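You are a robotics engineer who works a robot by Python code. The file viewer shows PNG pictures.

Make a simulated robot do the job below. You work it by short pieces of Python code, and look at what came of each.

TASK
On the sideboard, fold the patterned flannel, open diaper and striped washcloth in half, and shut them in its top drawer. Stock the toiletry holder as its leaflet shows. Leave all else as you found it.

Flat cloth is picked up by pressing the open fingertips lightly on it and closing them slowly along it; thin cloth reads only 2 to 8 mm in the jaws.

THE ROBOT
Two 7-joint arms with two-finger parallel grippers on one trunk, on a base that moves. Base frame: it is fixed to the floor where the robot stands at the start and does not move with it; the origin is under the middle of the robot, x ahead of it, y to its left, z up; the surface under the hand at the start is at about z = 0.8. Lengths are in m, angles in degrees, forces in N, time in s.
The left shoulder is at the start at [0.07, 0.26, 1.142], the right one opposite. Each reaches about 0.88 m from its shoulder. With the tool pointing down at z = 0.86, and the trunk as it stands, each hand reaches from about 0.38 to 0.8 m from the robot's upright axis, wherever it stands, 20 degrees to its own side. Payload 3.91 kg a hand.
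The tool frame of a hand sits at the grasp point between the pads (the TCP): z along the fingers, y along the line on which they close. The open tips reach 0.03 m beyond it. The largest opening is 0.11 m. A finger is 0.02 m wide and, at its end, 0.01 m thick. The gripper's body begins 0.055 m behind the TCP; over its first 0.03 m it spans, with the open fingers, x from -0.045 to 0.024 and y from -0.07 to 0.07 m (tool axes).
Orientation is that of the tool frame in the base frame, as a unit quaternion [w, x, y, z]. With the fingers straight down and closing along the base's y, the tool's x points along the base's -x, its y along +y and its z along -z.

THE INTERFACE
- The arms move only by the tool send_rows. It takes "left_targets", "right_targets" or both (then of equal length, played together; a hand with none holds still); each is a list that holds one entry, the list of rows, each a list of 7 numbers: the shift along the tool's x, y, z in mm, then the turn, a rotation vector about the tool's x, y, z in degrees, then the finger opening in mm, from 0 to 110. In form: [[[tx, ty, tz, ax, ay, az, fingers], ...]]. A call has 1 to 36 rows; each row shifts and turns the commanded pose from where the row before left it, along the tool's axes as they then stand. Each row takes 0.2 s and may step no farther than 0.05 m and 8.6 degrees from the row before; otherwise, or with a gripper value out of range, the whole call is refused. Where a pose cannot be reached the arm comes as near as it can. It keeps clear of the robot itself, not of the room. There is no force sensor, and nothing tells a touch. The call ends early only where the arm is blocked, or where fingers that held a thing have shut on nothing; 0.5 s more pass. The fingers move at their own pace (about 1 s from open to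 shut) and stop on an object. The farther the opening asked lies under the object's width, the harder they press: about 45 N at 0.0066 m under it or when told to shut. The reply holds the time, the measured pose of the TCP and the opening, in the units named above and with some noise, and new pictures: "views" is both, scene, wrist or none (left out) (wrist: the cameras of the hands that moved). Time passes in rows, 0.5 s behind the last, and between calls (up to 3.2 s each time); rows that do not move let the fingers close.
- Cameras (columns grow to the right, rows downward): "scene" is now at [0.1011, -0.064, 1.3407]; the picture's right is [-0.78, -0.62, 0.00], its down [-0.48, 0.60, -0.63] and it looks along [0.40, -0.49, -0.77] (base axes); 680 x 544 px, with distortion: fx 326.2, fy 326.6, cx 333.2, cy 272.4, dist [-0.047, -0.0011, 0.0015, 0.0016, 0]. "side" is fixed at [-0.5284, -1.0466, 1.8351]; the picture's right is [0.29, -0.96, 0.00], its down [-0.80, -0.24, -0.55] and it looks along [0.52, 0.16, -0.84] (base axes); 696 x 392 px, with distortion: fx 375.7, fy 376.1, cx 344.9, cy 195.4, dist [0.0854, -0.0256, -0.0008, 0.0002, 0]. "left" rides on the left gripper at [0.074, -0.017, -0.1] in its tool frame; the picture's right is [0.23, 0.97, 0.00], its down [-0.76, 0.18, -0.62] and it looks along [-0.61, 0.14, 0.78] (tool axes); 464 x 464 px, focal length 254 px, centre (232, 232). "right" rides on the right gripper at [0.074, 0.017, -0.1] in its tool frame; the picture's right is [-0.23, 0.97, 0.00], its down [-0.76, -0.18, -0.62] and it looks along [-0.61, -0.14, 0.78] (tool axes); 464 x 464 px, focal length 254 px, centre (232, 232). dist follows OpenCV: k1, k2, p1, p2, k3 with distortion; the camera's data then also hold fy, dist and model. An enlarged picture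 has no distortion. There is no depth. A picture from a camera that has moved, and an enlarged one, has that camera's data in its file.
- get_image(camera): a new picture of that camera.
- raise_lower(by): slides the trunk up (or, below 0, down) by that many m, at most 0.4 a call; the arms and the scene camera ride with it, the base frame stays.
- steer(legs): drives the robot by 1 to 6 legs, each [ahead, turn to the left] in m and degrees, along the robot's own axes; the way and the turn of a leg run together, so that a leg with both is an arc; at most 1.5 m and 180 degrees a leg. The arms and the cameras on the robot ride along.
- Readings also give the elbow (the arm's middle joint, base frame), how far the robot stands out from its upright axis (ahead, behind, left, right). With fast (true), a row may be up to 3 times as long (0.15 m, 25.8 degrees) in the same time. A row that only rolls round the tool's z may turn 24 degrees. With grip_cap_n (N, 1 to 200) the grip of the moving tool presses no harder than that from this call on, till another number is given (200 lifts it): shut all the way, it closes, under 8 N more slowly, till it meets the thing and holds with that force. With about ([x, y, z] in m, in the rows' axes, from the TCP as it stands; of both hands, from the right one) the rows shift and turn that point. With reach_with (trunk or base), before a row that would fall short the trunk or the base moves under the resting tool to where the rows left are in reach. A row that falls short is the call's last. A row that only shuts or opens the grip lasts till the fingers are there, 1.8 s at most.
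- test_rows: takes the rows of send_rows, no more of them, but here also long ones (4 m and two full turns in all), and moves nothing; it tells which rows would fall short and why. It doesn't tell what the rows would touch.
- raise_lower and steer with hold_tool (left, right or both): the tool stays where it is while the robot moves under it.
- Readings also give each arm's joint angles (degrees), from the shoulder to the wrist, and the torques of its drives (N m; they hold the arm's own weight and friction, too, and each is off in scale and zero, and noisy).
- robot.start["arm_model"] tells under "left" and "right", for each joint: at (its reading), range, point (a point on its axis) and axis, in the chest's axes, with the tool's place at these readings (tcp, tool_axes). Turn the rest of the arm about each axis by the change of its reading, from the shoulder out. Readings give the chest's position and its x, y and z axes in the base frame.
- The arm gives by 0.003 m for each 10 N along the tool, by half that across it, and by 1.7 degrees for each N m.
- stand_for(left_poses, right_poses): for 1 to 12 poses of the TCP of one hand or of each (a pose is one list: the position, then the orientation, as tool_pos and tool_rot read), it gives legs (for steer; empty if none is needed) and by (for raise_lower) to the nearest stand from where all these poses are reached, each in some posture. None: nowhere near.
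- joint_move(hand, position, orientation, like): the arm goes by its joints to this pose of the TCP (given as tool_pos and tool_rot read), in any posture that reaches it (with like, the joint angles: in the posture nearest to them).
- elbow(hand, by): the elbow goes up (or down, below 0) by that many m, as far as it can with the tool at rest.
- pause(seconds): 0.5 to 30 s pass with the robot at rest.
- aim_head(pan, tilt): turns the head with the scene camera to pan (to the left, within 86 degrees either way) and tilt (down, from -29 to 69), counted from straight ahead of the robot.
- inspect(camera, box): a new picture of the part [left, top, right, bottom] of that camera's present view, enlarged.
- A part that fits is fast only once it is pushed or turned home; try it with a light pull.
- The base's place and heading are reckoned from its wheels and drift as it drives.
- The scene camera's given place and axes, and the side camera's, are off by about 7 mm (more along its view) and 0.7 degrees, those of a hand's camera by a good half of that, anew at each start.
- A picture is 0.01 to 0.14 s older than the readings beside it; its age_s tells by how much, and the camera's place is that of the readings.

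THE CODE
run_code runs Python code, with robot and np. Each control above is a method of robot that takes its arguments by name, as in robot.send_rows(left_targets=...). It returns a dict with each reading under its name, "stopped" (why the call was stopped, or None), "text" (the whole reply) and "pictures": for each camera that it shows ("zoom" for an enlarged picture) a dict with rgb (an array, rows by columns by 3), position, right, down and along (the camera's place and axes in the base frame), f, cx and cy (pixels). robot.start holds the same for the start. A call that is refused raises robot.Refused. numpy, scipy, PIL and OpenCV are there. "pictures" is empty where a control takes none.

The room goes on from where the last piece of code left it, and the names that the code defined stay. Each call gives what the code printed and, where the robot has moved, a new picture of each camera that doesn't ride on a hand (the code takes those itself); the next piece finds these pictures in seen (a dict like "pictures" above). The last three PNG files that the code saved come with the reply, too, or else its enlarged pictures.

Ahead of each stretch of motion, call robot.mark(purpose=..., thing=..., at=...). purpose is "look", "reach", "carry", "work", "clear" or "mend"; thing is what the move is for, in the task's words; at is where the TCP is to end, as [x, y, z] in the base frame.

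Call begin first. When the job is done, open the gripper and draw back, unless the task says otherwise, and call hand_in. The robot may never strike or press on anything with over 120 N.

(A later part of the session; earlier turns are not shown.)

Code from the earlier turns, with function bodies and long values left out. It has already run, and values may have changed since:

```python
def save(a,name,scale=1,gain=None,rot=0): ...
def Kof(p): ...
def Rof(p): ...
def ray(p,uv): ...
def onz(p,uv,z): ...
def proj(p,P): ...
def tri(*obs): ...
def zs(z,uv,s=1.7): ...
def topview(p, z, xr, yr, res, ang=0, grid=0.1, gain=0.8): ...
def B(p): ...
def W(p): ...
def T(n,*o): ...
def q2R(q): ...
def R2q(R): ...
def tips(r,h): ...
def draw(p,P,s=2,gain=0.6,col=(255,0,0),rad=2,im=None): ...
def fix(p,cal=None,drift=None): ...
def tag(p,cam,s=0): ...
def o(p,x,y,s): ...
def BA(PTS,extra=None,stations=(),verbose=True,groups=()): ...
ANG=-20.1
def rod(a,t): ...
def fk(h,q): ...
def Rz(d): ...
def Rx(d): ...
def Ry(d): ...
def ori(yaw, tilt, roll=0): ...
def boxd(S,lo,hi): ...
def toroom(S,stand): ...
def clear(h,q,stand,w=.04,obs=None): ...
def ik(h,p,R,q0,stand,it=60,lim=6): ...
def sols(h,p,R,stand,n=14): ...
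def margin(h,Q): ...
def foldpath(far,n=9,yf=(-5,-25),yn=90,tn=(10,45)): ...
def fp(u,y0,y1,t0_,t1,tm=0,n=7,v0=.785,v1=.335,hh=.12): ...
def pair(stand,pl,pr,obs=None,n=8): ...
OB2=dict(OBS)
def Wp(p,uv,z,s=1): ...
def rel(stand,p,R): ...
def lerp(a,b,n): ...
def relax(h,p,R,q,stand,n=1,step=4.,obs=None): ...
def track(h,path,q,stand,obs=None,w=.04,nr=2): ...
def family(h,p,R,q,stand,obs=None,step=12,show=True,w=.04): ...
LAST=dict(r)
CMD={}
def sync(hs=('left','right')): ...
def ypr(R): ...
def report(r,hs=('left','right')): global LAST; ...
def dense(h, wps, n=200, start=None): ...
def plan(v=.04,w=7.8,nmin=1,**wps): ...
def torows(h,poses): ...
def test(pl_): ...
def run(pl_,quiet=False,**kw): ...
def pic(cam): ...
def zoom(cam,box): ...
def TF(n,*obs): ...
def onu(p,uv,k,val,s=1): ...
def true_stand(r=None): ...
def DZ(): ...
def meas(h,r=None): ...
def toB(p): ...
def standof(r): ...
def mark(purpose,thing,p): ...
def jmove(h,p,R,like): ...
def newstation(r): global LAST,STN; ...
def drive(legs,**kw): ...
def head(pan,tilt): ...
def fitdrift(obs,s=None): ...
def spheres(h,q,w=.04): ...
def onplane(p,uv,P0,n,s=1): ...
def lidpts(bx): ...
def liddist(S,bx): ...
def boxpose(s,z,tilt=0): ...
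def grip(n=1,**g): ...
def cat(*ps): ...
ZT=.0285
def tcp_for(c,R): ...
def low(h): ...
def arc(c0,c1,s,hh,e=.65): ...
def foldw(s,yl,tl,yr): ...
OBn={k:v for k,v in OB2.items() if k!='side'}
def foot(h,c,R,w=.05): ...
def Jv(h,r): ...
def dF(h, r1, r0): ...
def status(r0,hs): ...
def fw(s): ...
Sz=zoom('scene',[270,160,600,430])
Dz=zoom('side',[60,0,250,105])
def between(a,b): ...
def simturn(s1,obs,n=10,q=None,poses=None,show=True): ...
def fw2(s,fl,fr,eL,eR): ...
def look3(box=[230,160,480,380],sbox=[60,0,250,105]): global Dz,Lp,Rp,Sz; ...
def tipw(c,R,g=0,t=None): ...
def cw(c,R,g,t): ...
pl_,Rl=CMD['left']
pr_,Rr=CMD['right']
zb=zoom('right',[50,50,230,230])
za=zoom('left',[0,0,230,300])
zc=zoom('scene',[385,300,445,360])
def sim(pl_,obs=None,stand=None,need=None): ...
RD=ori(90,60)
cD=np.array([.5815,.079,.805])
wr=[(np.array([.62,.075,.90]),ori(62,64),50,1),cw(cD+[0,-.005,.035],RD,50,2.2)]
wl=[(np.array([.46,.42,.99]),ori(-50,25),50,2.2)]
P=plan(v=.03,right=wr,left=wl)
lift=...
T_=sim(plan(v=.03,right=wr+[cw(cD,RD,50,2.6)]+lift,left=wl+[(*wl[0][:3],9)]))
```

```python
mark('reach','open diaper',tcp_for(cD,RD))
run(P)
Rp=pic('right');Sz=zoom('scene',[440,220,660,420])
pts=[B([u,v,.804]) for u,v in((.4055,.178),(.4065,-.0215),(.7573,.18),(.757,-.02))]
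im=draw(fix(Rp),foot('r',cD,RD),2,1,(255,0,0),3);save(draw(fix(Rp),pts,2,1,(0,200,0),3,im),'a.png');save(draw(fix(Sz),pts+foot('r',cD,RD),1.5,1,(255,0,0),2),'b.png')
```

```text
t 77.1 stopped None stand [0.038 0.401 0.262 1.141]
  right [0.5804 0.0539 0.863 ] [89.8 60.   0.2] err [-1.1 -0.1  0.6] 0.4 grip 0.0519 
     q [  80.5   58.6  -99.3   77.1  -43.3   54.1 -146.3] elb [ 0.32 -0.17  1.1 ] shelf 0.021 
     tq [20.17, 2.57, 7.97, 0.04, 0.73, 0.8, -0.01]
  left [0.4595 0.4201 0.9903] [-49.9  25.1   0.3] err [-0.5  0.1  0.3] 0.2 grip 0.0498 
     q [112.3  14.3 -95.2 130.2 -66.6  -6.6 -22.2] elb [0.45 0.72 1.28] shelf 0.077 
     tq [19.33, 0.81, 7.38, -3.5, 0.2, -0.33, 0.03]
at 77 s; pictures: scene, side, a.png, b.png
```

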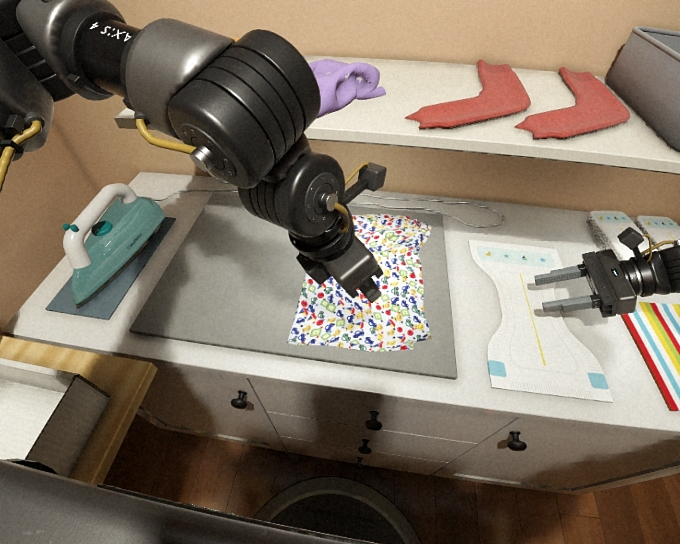

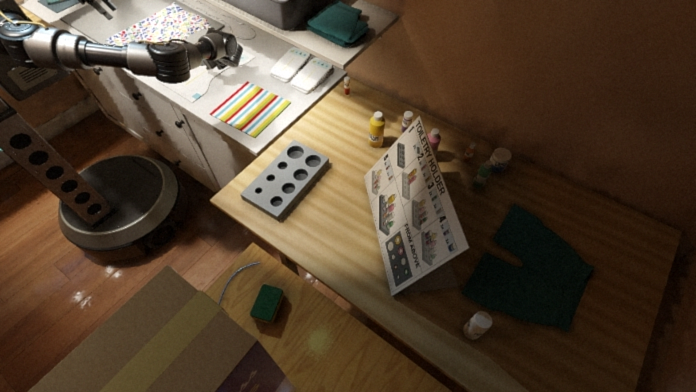

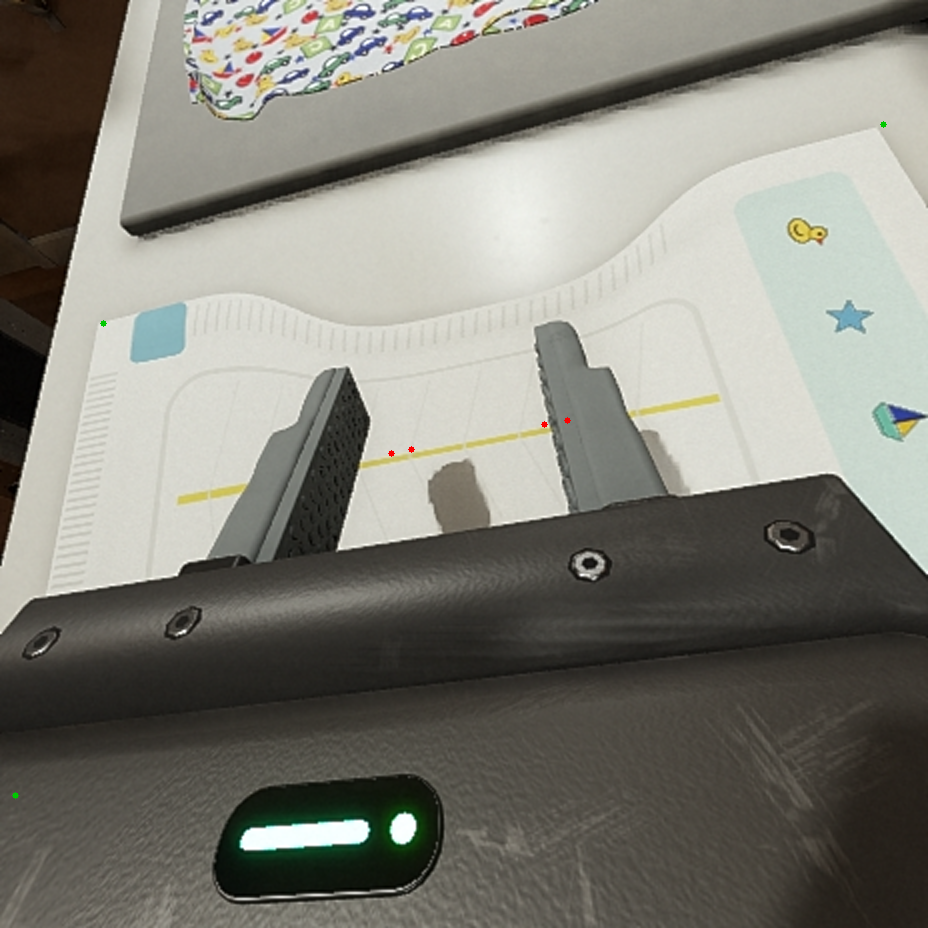

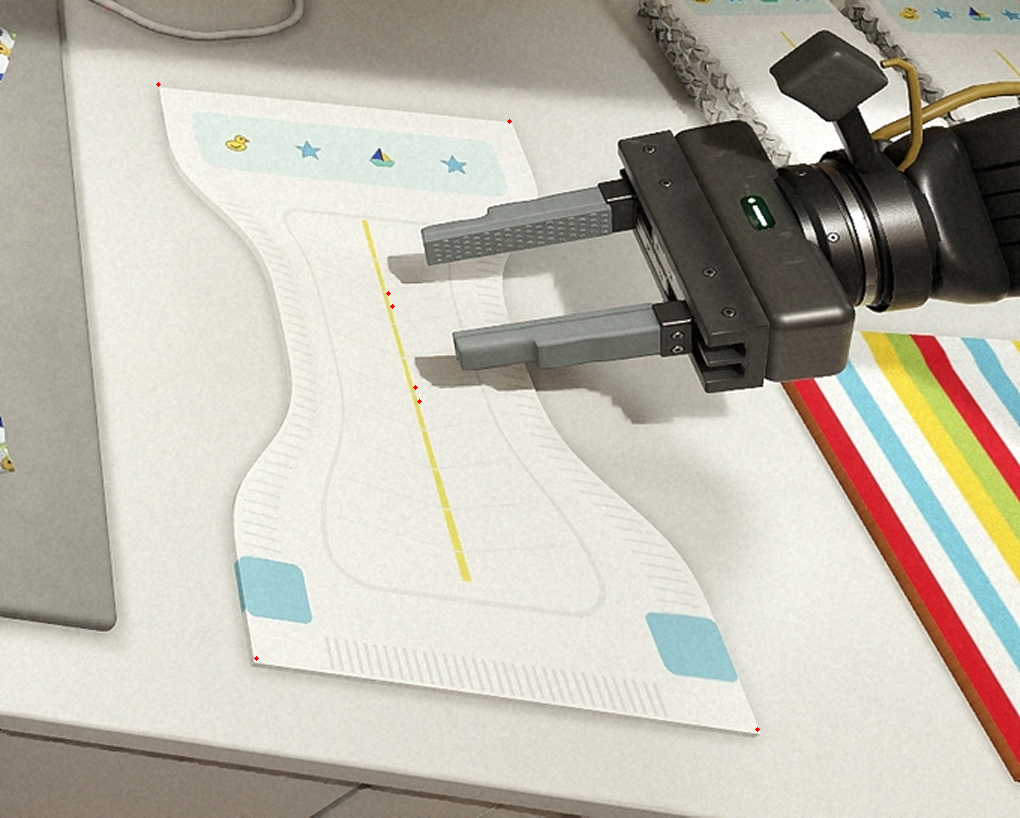

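```python
def touch(targets,z0,want=.003,v=.012,maxn=4):
    # targets: hand -> (xy,R,opening); lowers until each hand gives by about `want`
    z={h:z0 if np.isscalar(z0) else z0[h] for h in targets};r0=LAST
    for k in range(maxn):
        run(plan(v=v,**{h:[(tcp_for([*t[0][:2],z[h]],t[1]),t[1],t[2])] for h,t in targets.items()}),quiet=True);status(r0,list(targets))
        e={h:meas(h)[0][2]-CMD[h][0][2] for h in targets}
        if all(x>.0012 for x in e.values()):break
        for h in targets:z[h]=z[h]-.003 if e[h]<=.0012 else z[h]+e[h]-want
    return {h:z[h]+e[h] for h in targets}
cD=np.array([.581,.080,.805])
zc_=touch({'right':(cD,RD,50)},.803);print(zc_)
```

```text
right tip [0.5799 0.0794 0.8042] err [-1.  -0.6  1.2] dF [0.2 0.7 1.3] grip 0.0489
{'right': np.float64(0.8042093612044263)}
at 79 s; pictures: scene, side
```

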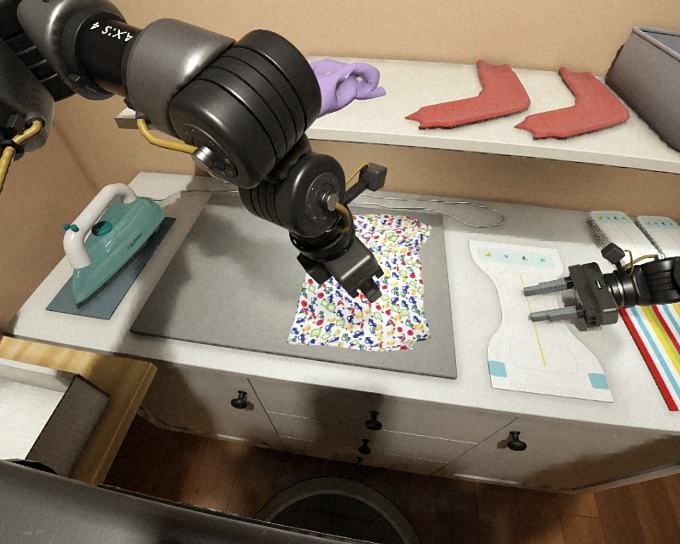

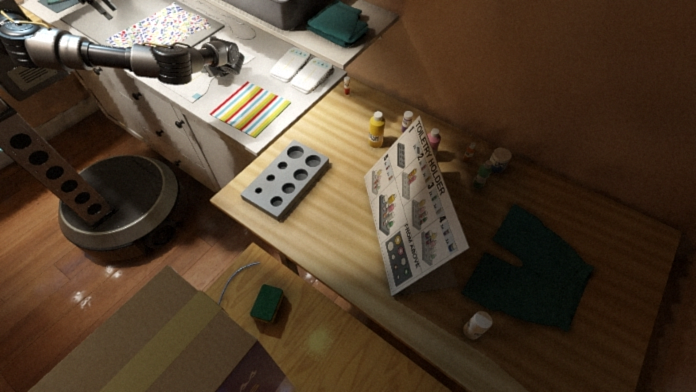

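```python
def pinch(ws=(45,40,35,30,25,20,14,7,0),hs=('left','right')):
    r0=LAST;run({h:[(CMD[h][0]+[0,0,-2e-5*(i%2)],CMD[h][1],w) for i,w in enumerate(ws)] for h in hs},quiet=True);status(r0,hs)
zc_=touch({'right':(cD,RD,50)},.8003,maxn=1)
if zc_['right']>.8025:
    mark('work','open diaper',tcp_for([.585,.079,.815],RD))
    pinch(hs=['right'])
    Rp=pic('right');Sz=zoom('scene',[440,220,660,420]);save(Rp['rgb'],'a.png',2);save(Sz['rgb'],'b.png',1.5)
```

```text
right tip [0.5799 0.08   0.8037] err [-1.  -0.1  3.4] dF [-0.7 -1.6  4.5] grip 0.0489
  right tip [0.5803 0.0804 0.8038] err [-0.7  0.3  3.4] dF [0.9 1.5 1.3] grip 0.0065
at 88 s; pictures: scene, side, a.png, b.png
```

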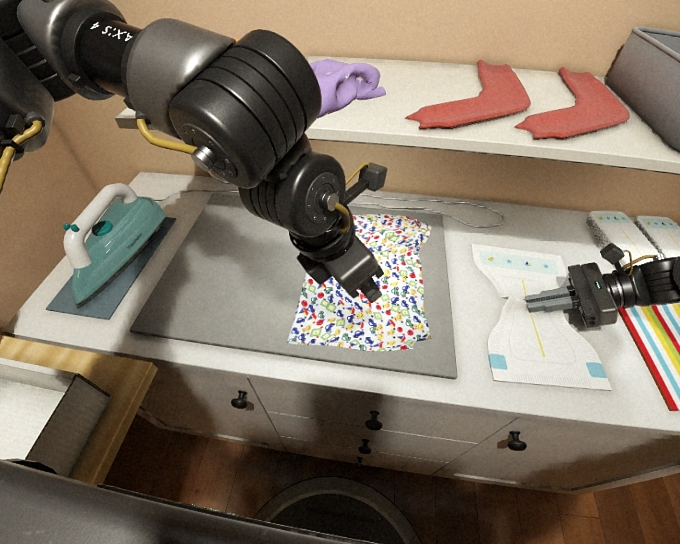

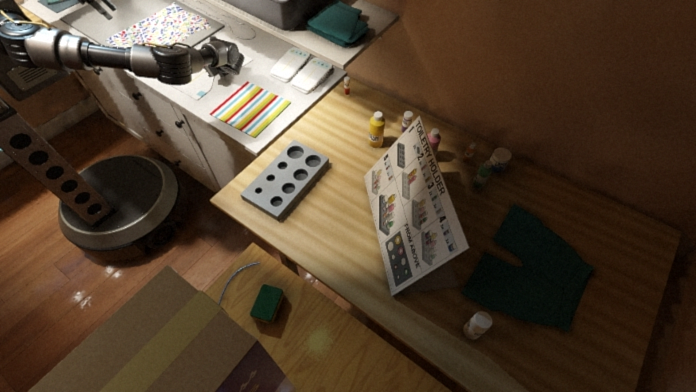

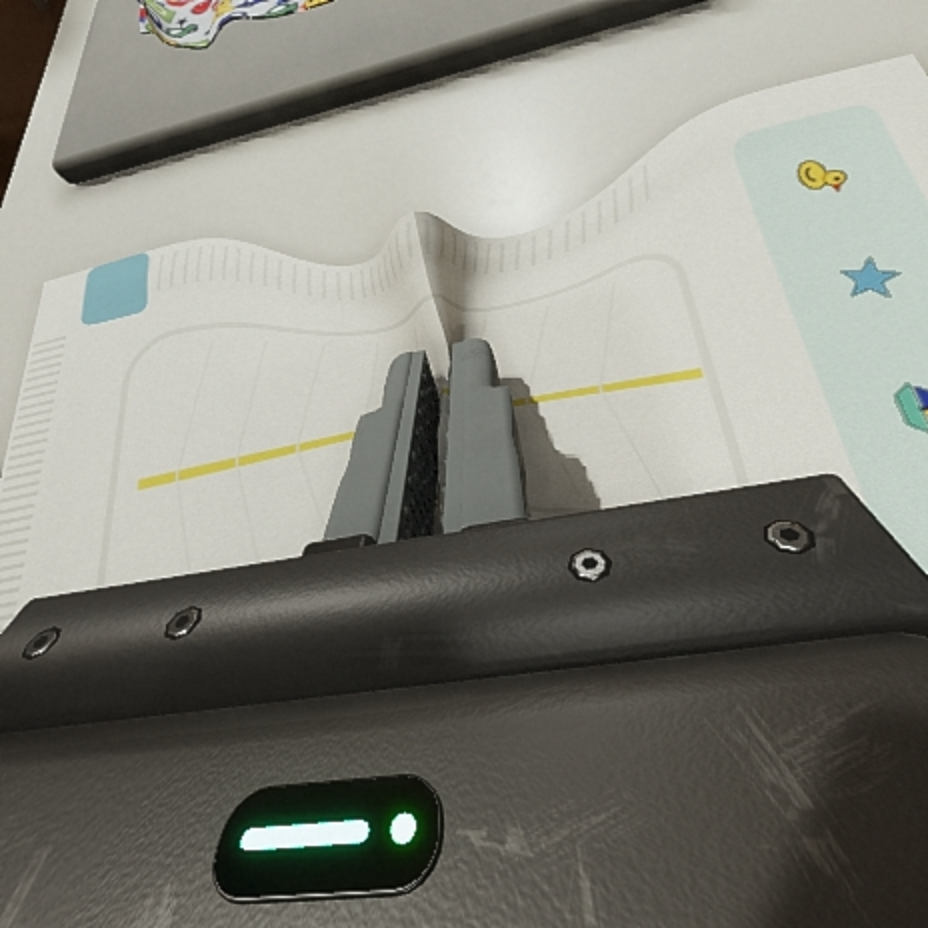

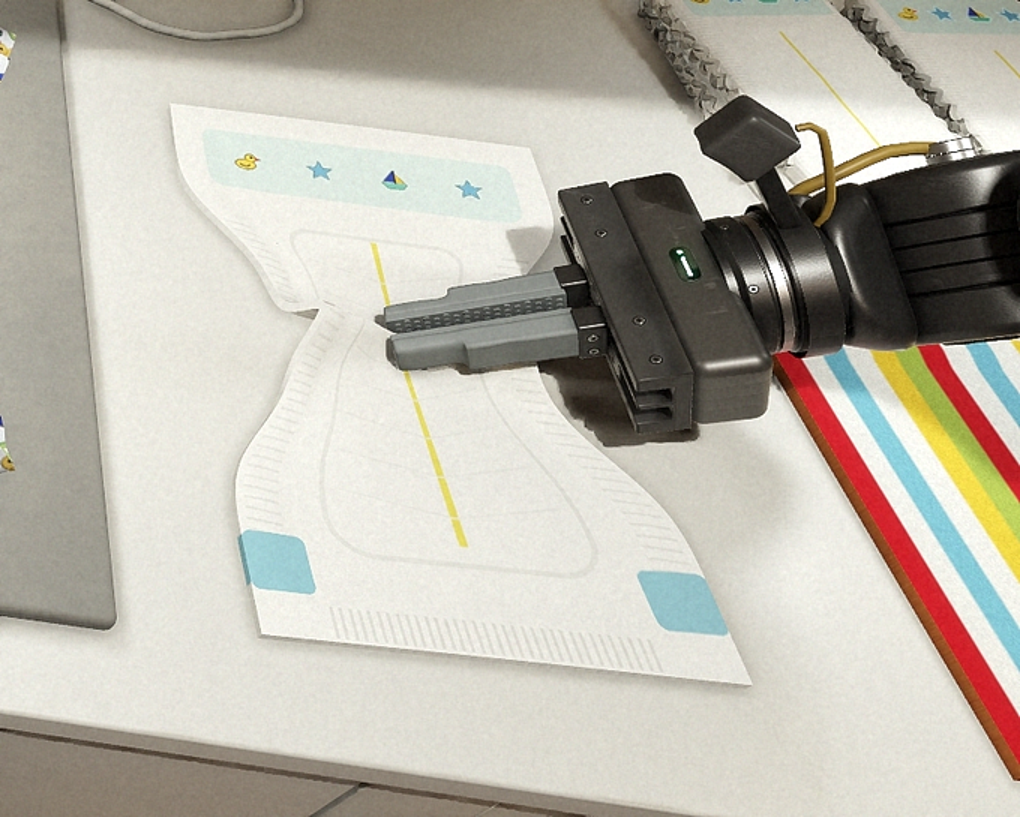

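```python
P=plan(v=.022,right=[cw([.572,.08,.842],RD,0,1),cw([.525,.08,.895],RD,0,2.6),cw([.465,.08,.955],RD,0,4.5),cw([.435,.08,.985],RD,0,5.6)]);sim(P,need=.012)
run(P);look3([440,220,680,440],[120,20,290,120])
```

```text
sim right 12 (array([  91.,   85.,  -87.,  117.,  -49.,   48., -126.]), (0.026, 'shelf'), 24)
  between arms 0.302
t 90.4 stopped None stand [0.038 0.401 0.262 1.14 ]
  right [0.4342 0.0597 1.0081] [90.  60.   0.1] err [-0.8 -0.4  0.7] 0.1 grip 0.0048 
     q [  92.9   84.2  -89.1  117.1  -48.6   48.2 -125.6] elb [ 0.17 -0.24  1.14] shelf 0.095 
     tq [11.08, -0.42, 8.62, 0.24, 1.15, 0.62, 0.01]
at 91 s; pictures: scene, side, a.png, b.png, c.png
```

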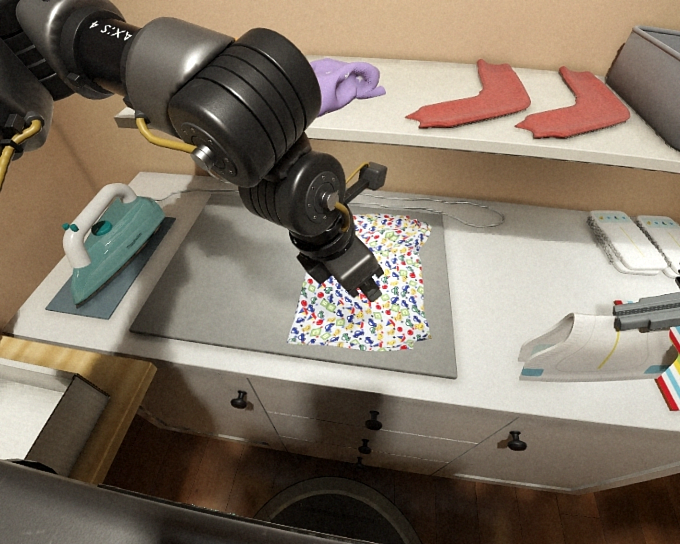

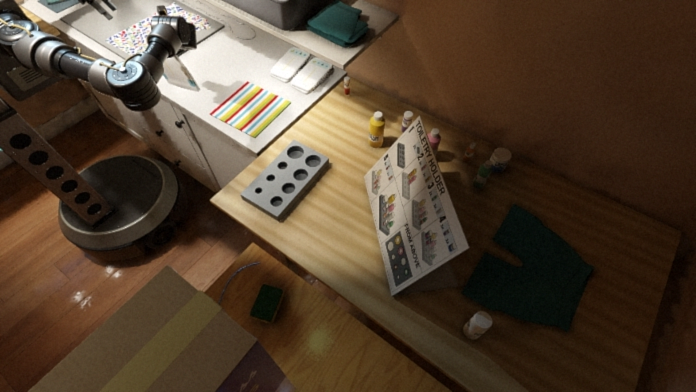

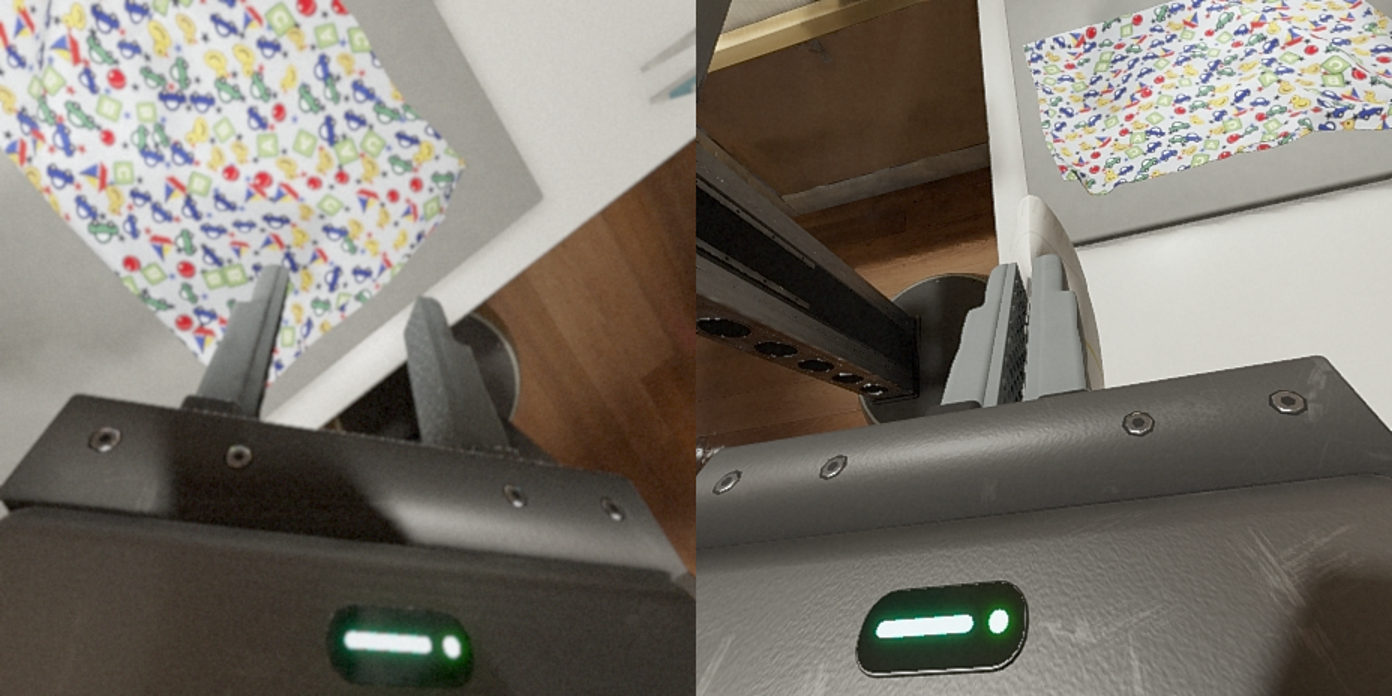

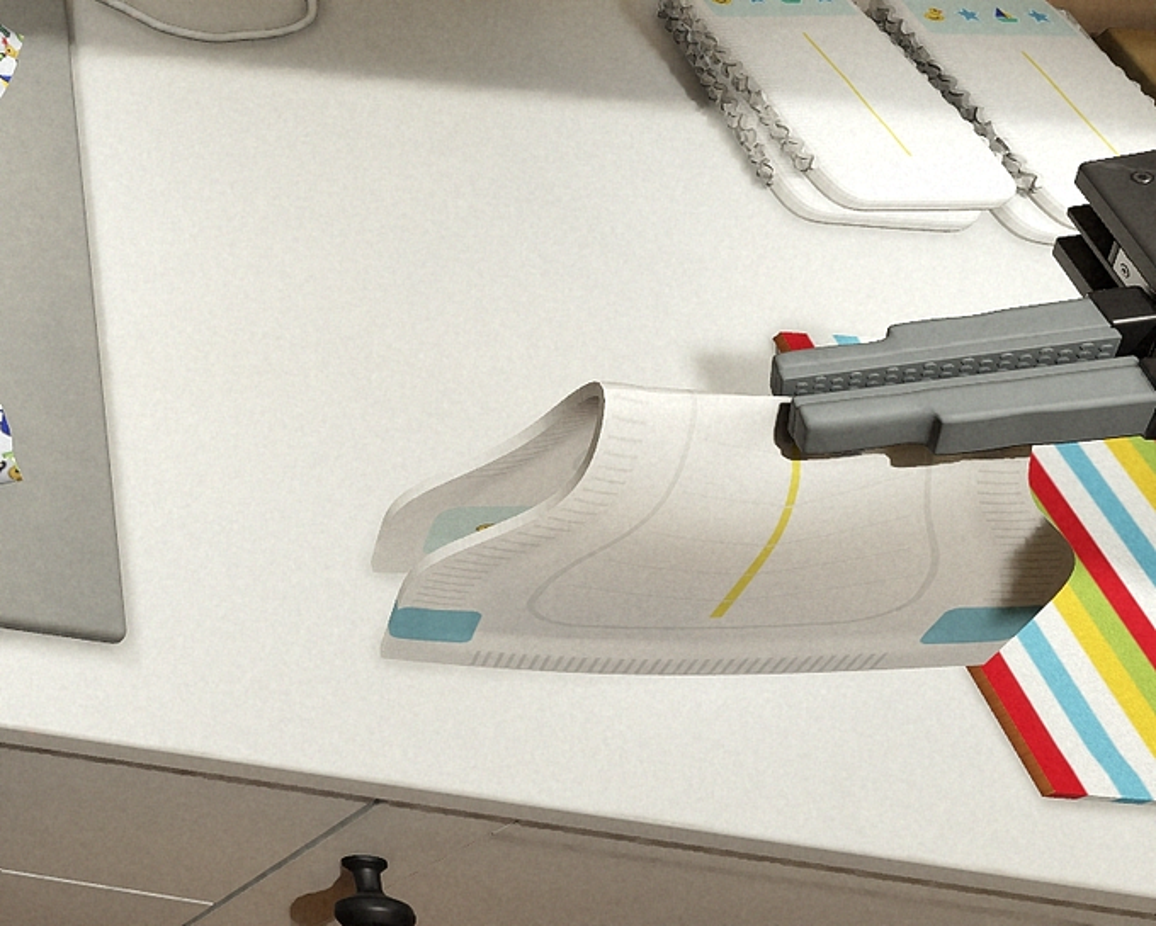

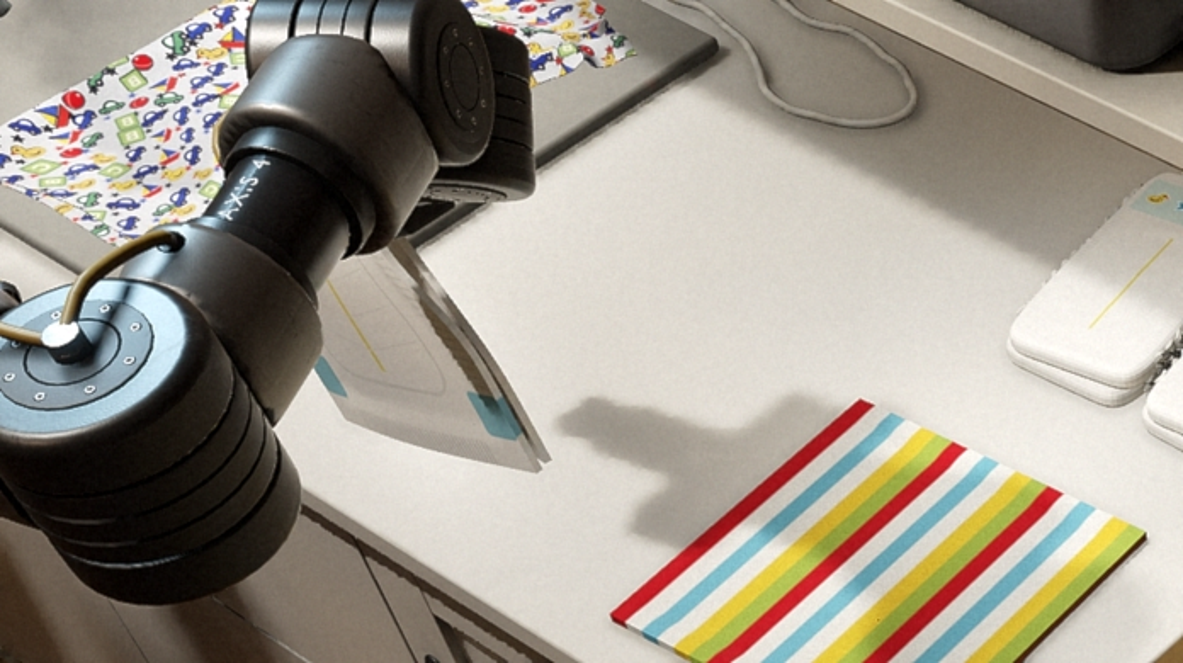

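```python
TF('near L',o(Sz,382,657,1.7),o(Lp,650,102,1.5));TF('far L',o(Sz,372,568,1.7),o(Lp,642,70,1.5));TF('near R',o(Sz,984,665,1.7),o(Dz,540,471,1.7))
P=plan(v=.022,right=[cw([.49,.08,.985],RD,0,2.5),cw([.512,.08,.972],RD,0,4),cw([.495,.08,.953],RD,0,5.3),cw([.45,.08,.925],RD,0,7.5),cw([.40,.08,.878],RD,0,10.5),cw([.365,.08,.824],RD,0,13.5)]);sim(P,need=.012)
mark('work','open diaper',P['right'][-1][0])
run(P);look3([440,220,680,440],[120,20,290,120])
```

```text
near L [0.418  0.1312 0.8066] [0.0002, 0.0002]
far L [0.4458 0.1409 0.8261] [0.0035, 0.0035]
near R [ 0.4253 -0.0626  0.8623] [0.0019, 0.0019]
sim right 15 (array([  73.,   87., -104.,  119.,  -31.,   37., -145.]), (0.032, 'shelf'), 25)
  between arms 0.301
t 94.2 stopped None stand [0.038 0.401 0.262 1.14 ]
  right [0.3641 0.06   0.8476] [90.1 60.   0.1] err [-0.9 -0.   1.2] 0.1 grip 0.0048 
     q [  68.8   86.7  -99.4  118.7  -32.    37.2 -144.9] elb [ 0.14 -0.24  1.12] side 0.044 
     tq [7.83, 6.38, 6.99, 2.0, 0.86, 0.7, -0.03]
at 94 s; pictures: scene, side, a.png, b.png, c.png
```

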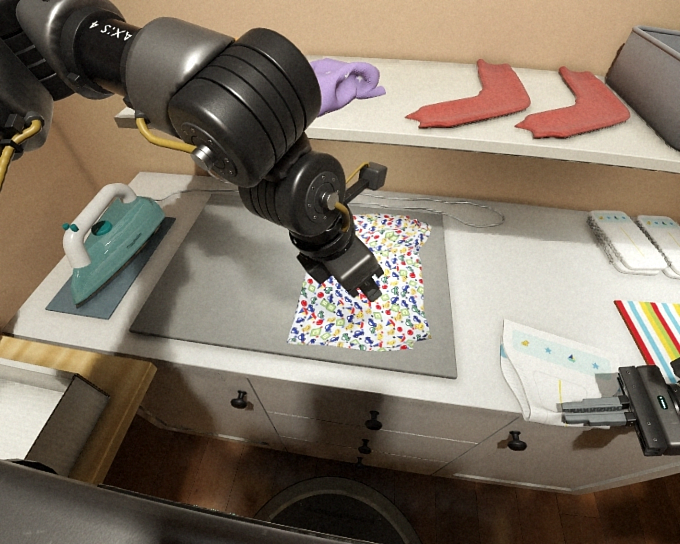

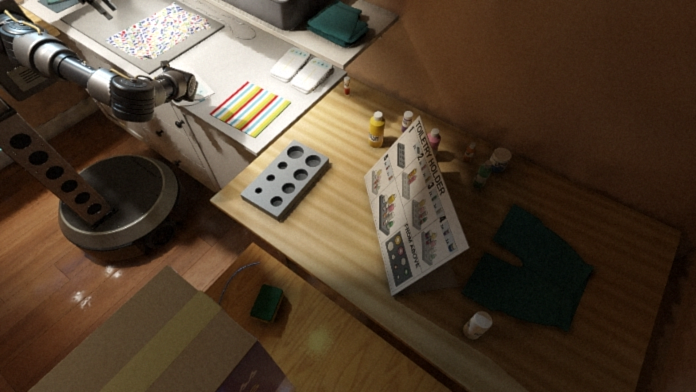

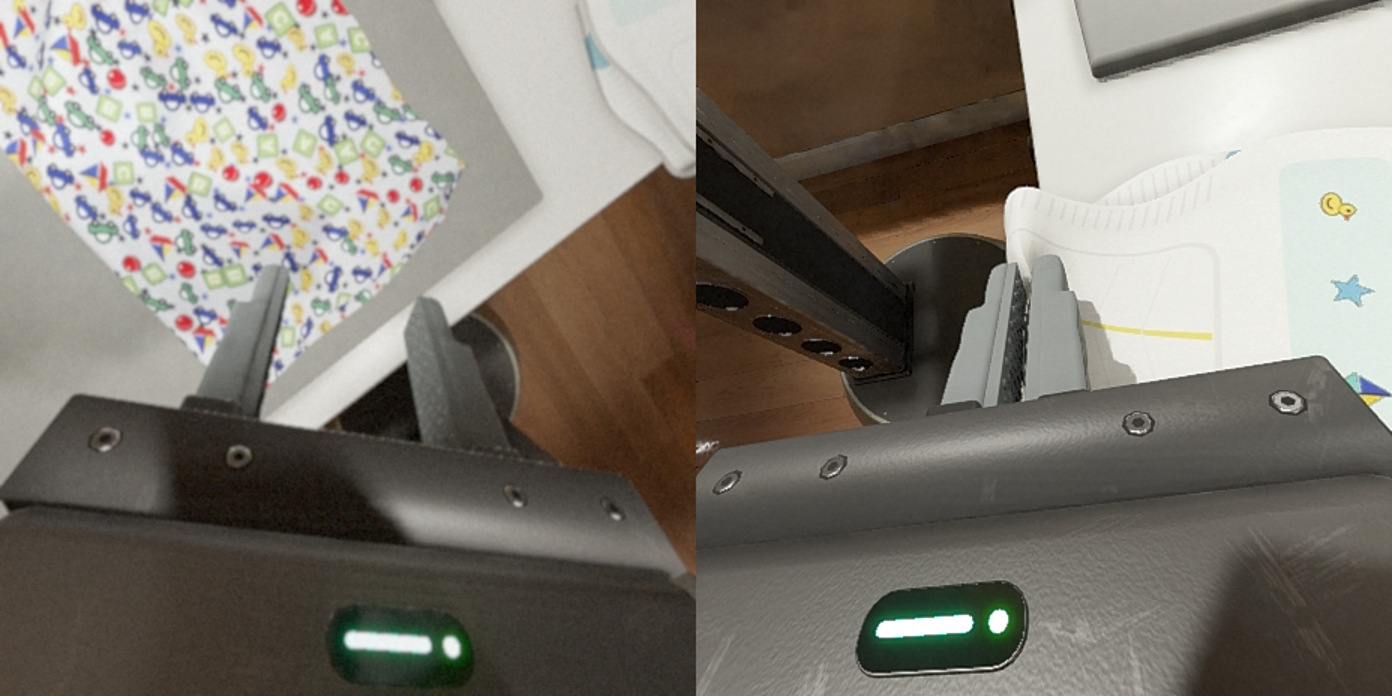

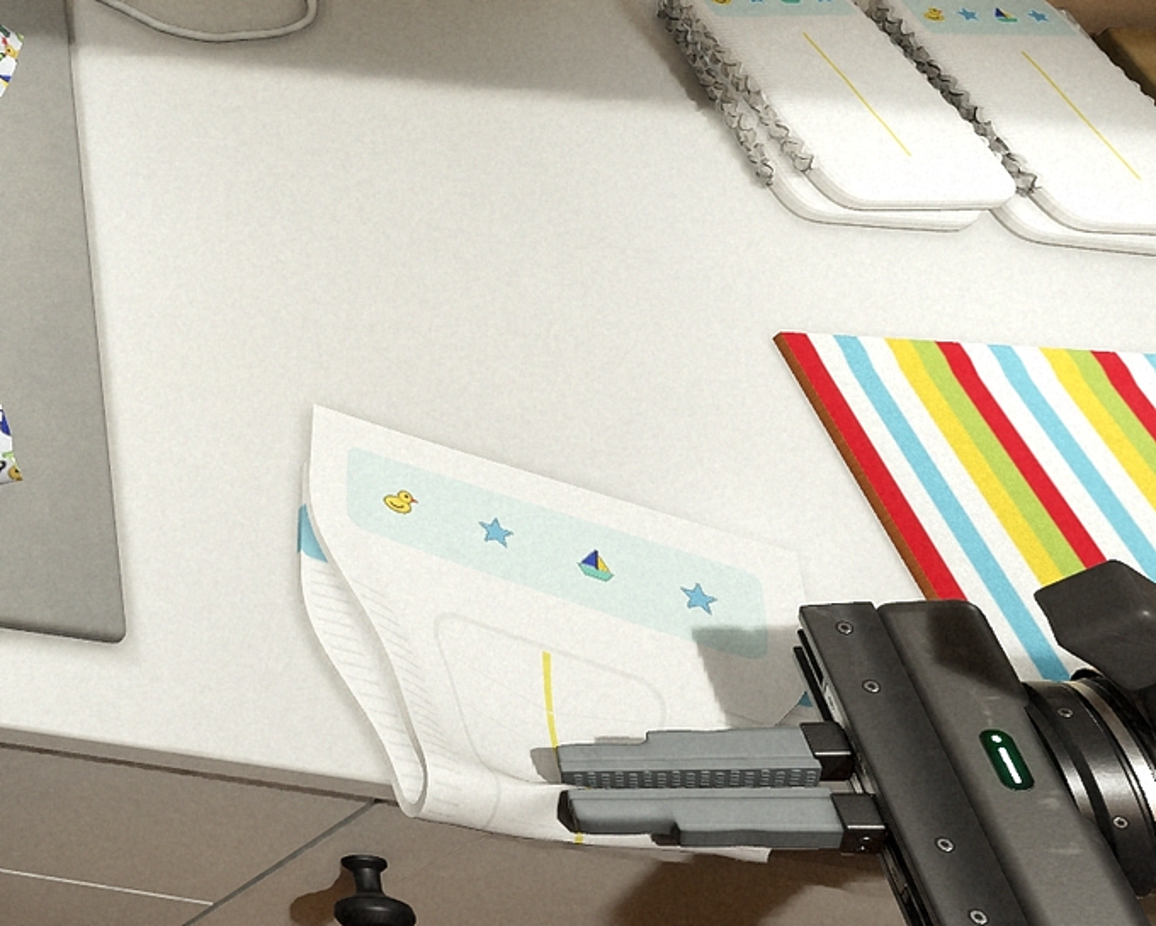

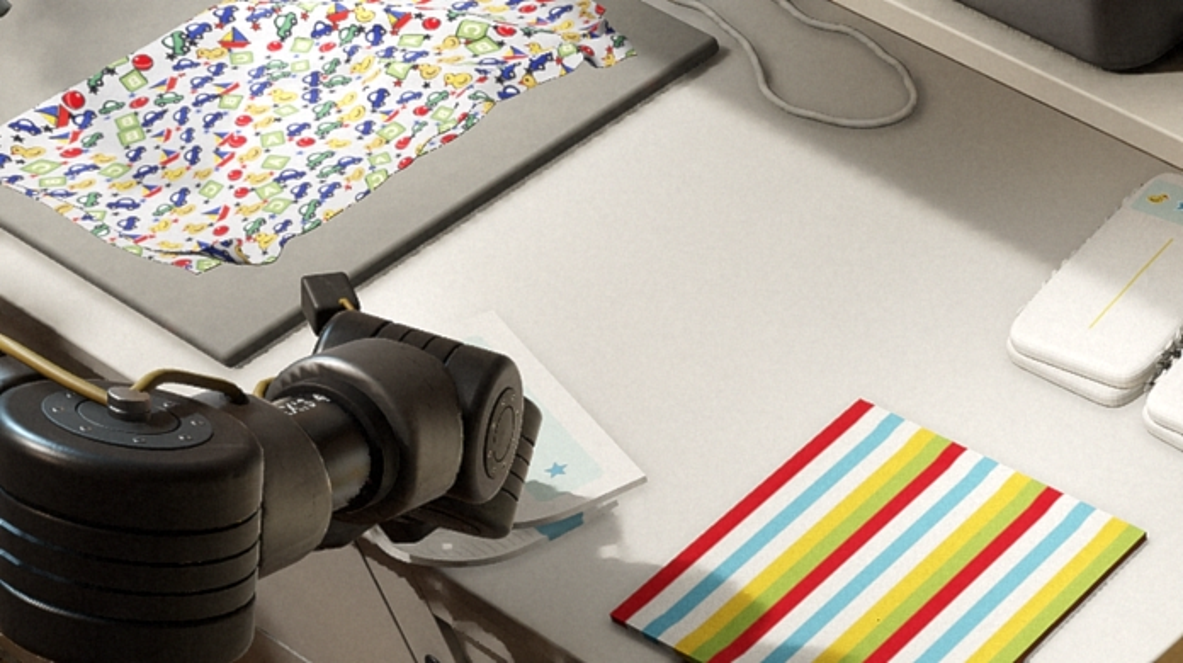

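```python
c0=np.array([.365,.08,.824]);p0,R0_=CMD['right']
def about(p,R,c,M,c2=None):return (c if c2 is None else np.array(c2))+M@(p-c),M@R
w1=about(p0,R0_,c0,Ry(-25),[.361,.08,.822]);w2=about(p0,R0_,c0,Ry(-50),[.357,.08,.817])
P=plan(v=.02,right=[(*w1,0),(*w2,0)]);T_=sim(P,OB2,need=0.0)
run(P);look3([440,240,680,460],[120,20,290,120])
```

```text
sim right 8 None
Traceback (most recent call last):
  File "code61", line 5, in <module>
    P=plan(v=.02,right=[(*w1,0),(*w2,0)]);T_=sim(P,OB2,need=0.0)
                                             ~~~^^^^^^^^^^^^^^^^
  File "code55", line 11, in sim
    if need is not None and not ok:raise RuntimeError('simulation says no')
                                   ^^^^^^^^^^^^^^^^^^^^^^^^^^^^^^^^^^^^^^^^
RuntimeError: simulation says no
at 94 s; pictures: none, as the robot has not moved
```

```python
w2=about(p0,R0_,c0,Ry(-28),[.360,.08,.820])
P=plan(v=.02,right=[(*w2,0)]);T_=sim(P,OB2,need=0.0)
run(P)
mark('clear','open diaper',[.40,-.03,.95])
run(grip(right=34),quiet=True)
P=plan(v=.03,right=[(w2[0]+[-.008,-.005,.04],w2[1],44,1.5),(np.array([.40,-.03,.96]),ori(88,40),50,6)]);sim(P,OB2,need=0);run(P)
look3([440,240,680,460],[120,20,290,120])
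```

```text
sim right 5 (array([  57.,   93., -102.,  124.,  -10.,   29., -170.]), (0.042, 'side'), 2)
  between arms 0.301
t 95.6 stopped None stand [0.038 0.401 0.262 1.14 ]
  right [0.3487 0.0596 0.8411] [ 74.9  63.8 -31.4] err [-0.8 -0.4  1.3] 0.2 grip 0.0044 
     q [  60.9   93.1 -104.7  124.3  -11.3   29.4 -170.1] elb [ 0.1  -0.24  1.13] side 0.043 
     tq [5.14, 7.9, 5.85, 3.01, 1.33, 0.71, -0.08]
sim right 8 (array([  77.,   89.,  -68.,  115.,  -75.,   38., -144.]), (0.055, 'side'), 3)
  between arms 0.301
t 98.6 stopped None stand [0.038 0.401 0.262 1.141]
  right [ 0.3989 -0.0299  0.9617] [87.9 39.9 -0.2] err [-1.1  0.1  1.7] 0.1 grip 0.0508 
     q [  82.6   88.6  -73.9  115.1  -75.4   37.8 -143.4] elb [ 0.14 -0.24  1.14] shelf 0.137 
     tq [8.84, 1.99, 7.83, 0.04, 0.86, 0.44, -0.03]
at 99 s; pictures: scene, side, a.png, b.png, c.png
```

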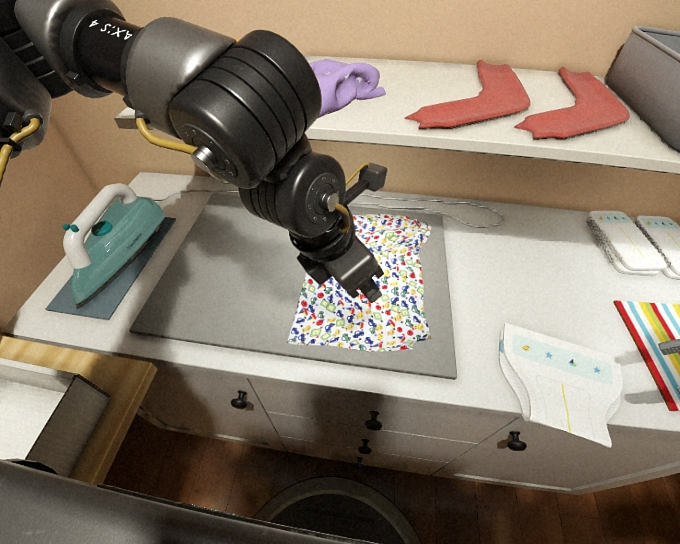

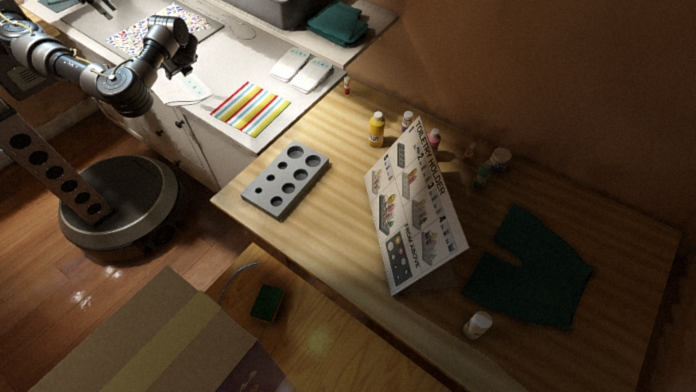

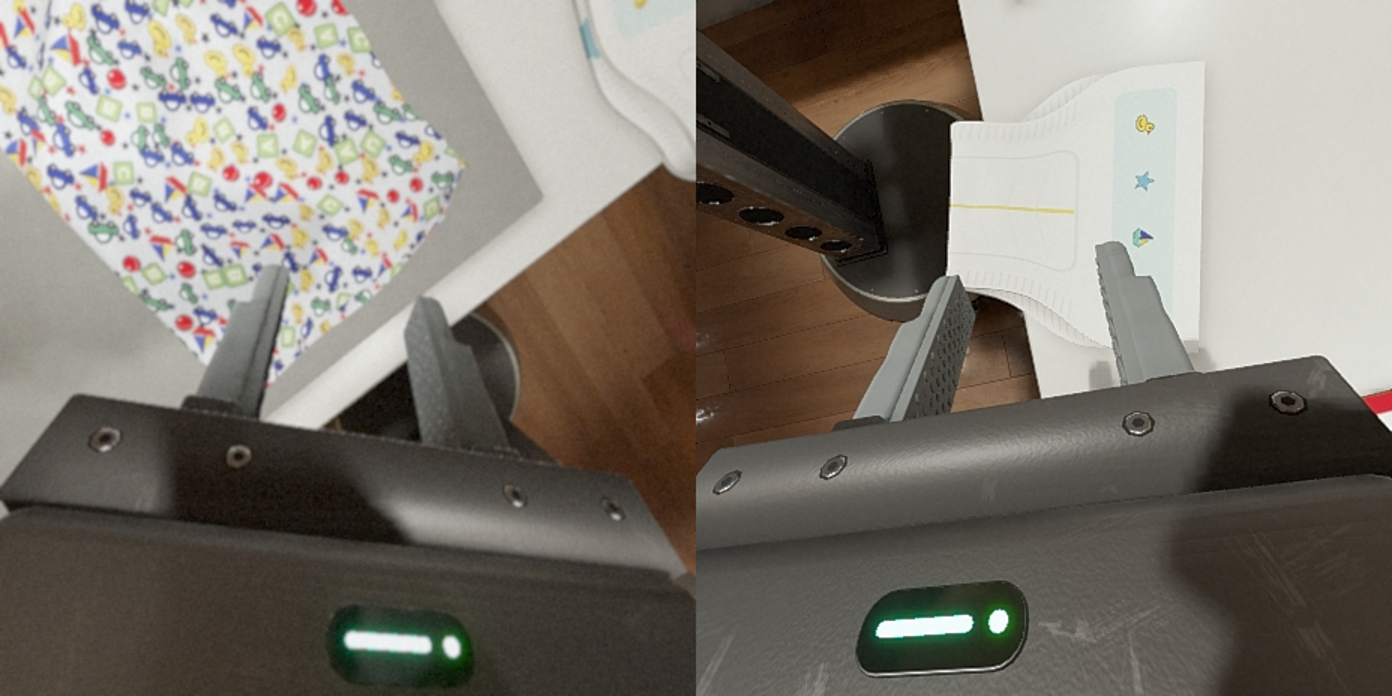

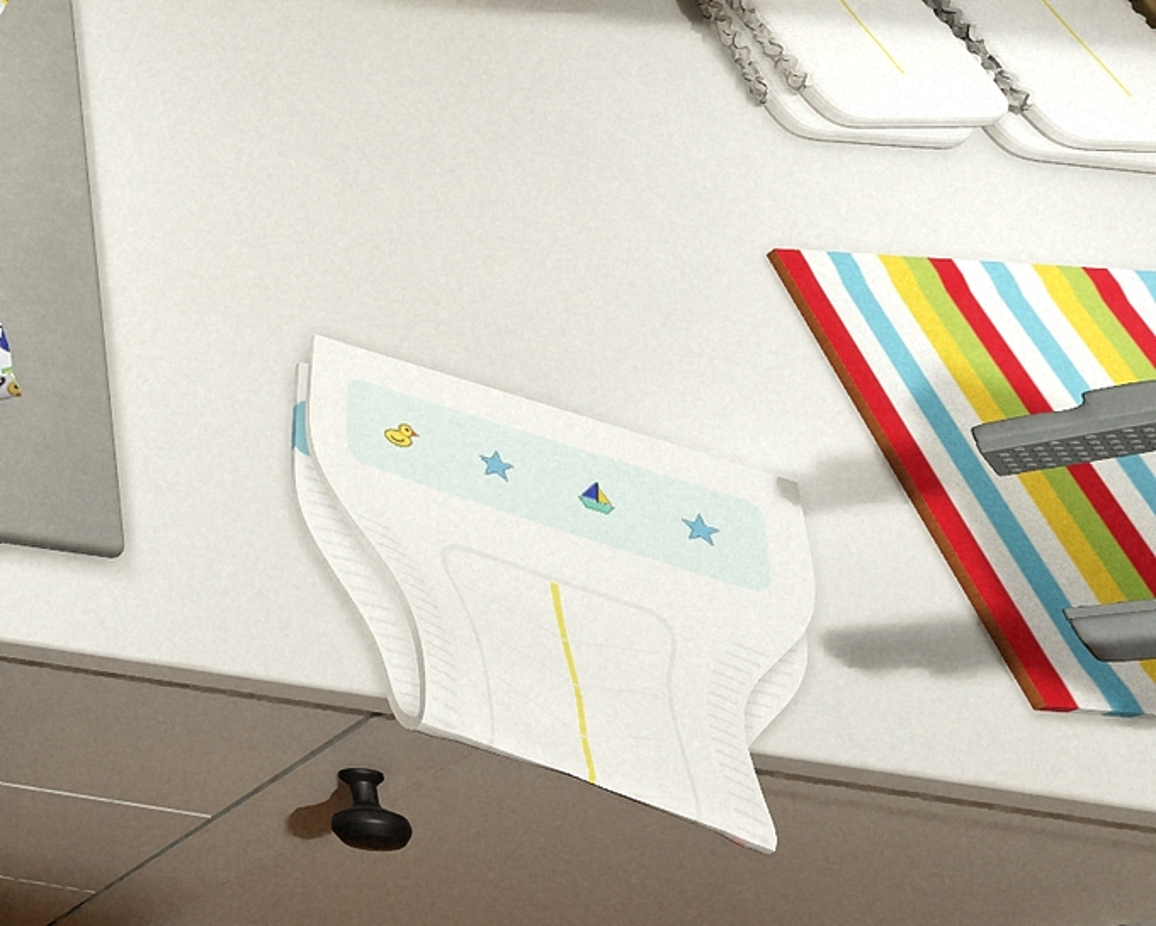

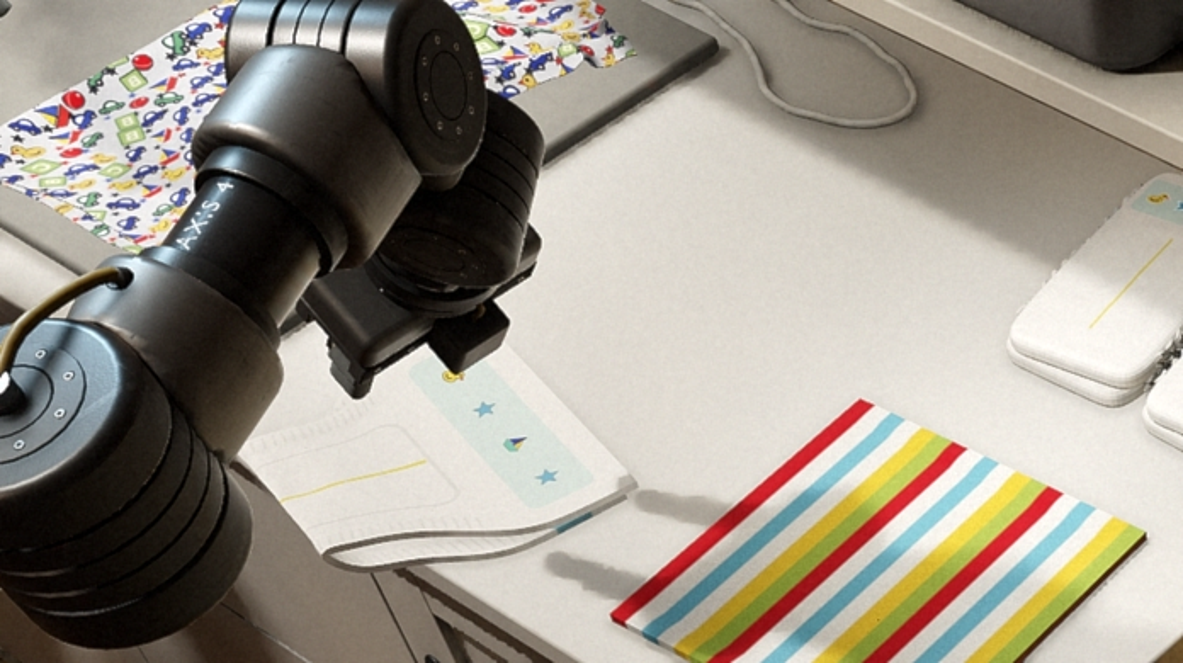

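```python
cW=np.array([.522,-.222,.805])
OBn['planter']=([.595,-.5,1.2],[.94,-.05,1.35]);OB2['planter']=OBn['planter']
OBn['shelf']=OB2['shelf']=([.608,-.605,1.095],[.94,.83,1.2])
for tilt in(8,0,-10):
    RWc=ori(94.2,tilt);print('tilt',tilt)
    app=[(np.array([.47,-.16,.93]),ori(92,tilt+10),66,3),cw(cW+[-.003,0,.035],RWc,70,5.5),cw(cW,RWc,70,6.3)]
    def tw(c,a,t):R=Rz(-4.2*min(1,a/20))@Ry(-a)@RWc;return (np.array(c)-R[:,2]*ZT,R,0,t)
    lay=[tw([.51,-.222,.85],0,8),tw([.485,-.215,.90],0,10),tw([.475,-.21,.925],0,11),tw([.455,-.205,.895],10,13),tw([.40,-.2,.86],30,16),tw([.362,-.2,.82],50,19)]
    T_=sim(plan(v=.03,right=app+lay))
    if T_['right']:print(T_['right'][0][::4].round())
```

```text
tilt 8
sim right 22 None
tilt 0
sim right 22 None
tilt -10
sim right 22 None
at 99 s; pictures: none, as the robot has not moved
```

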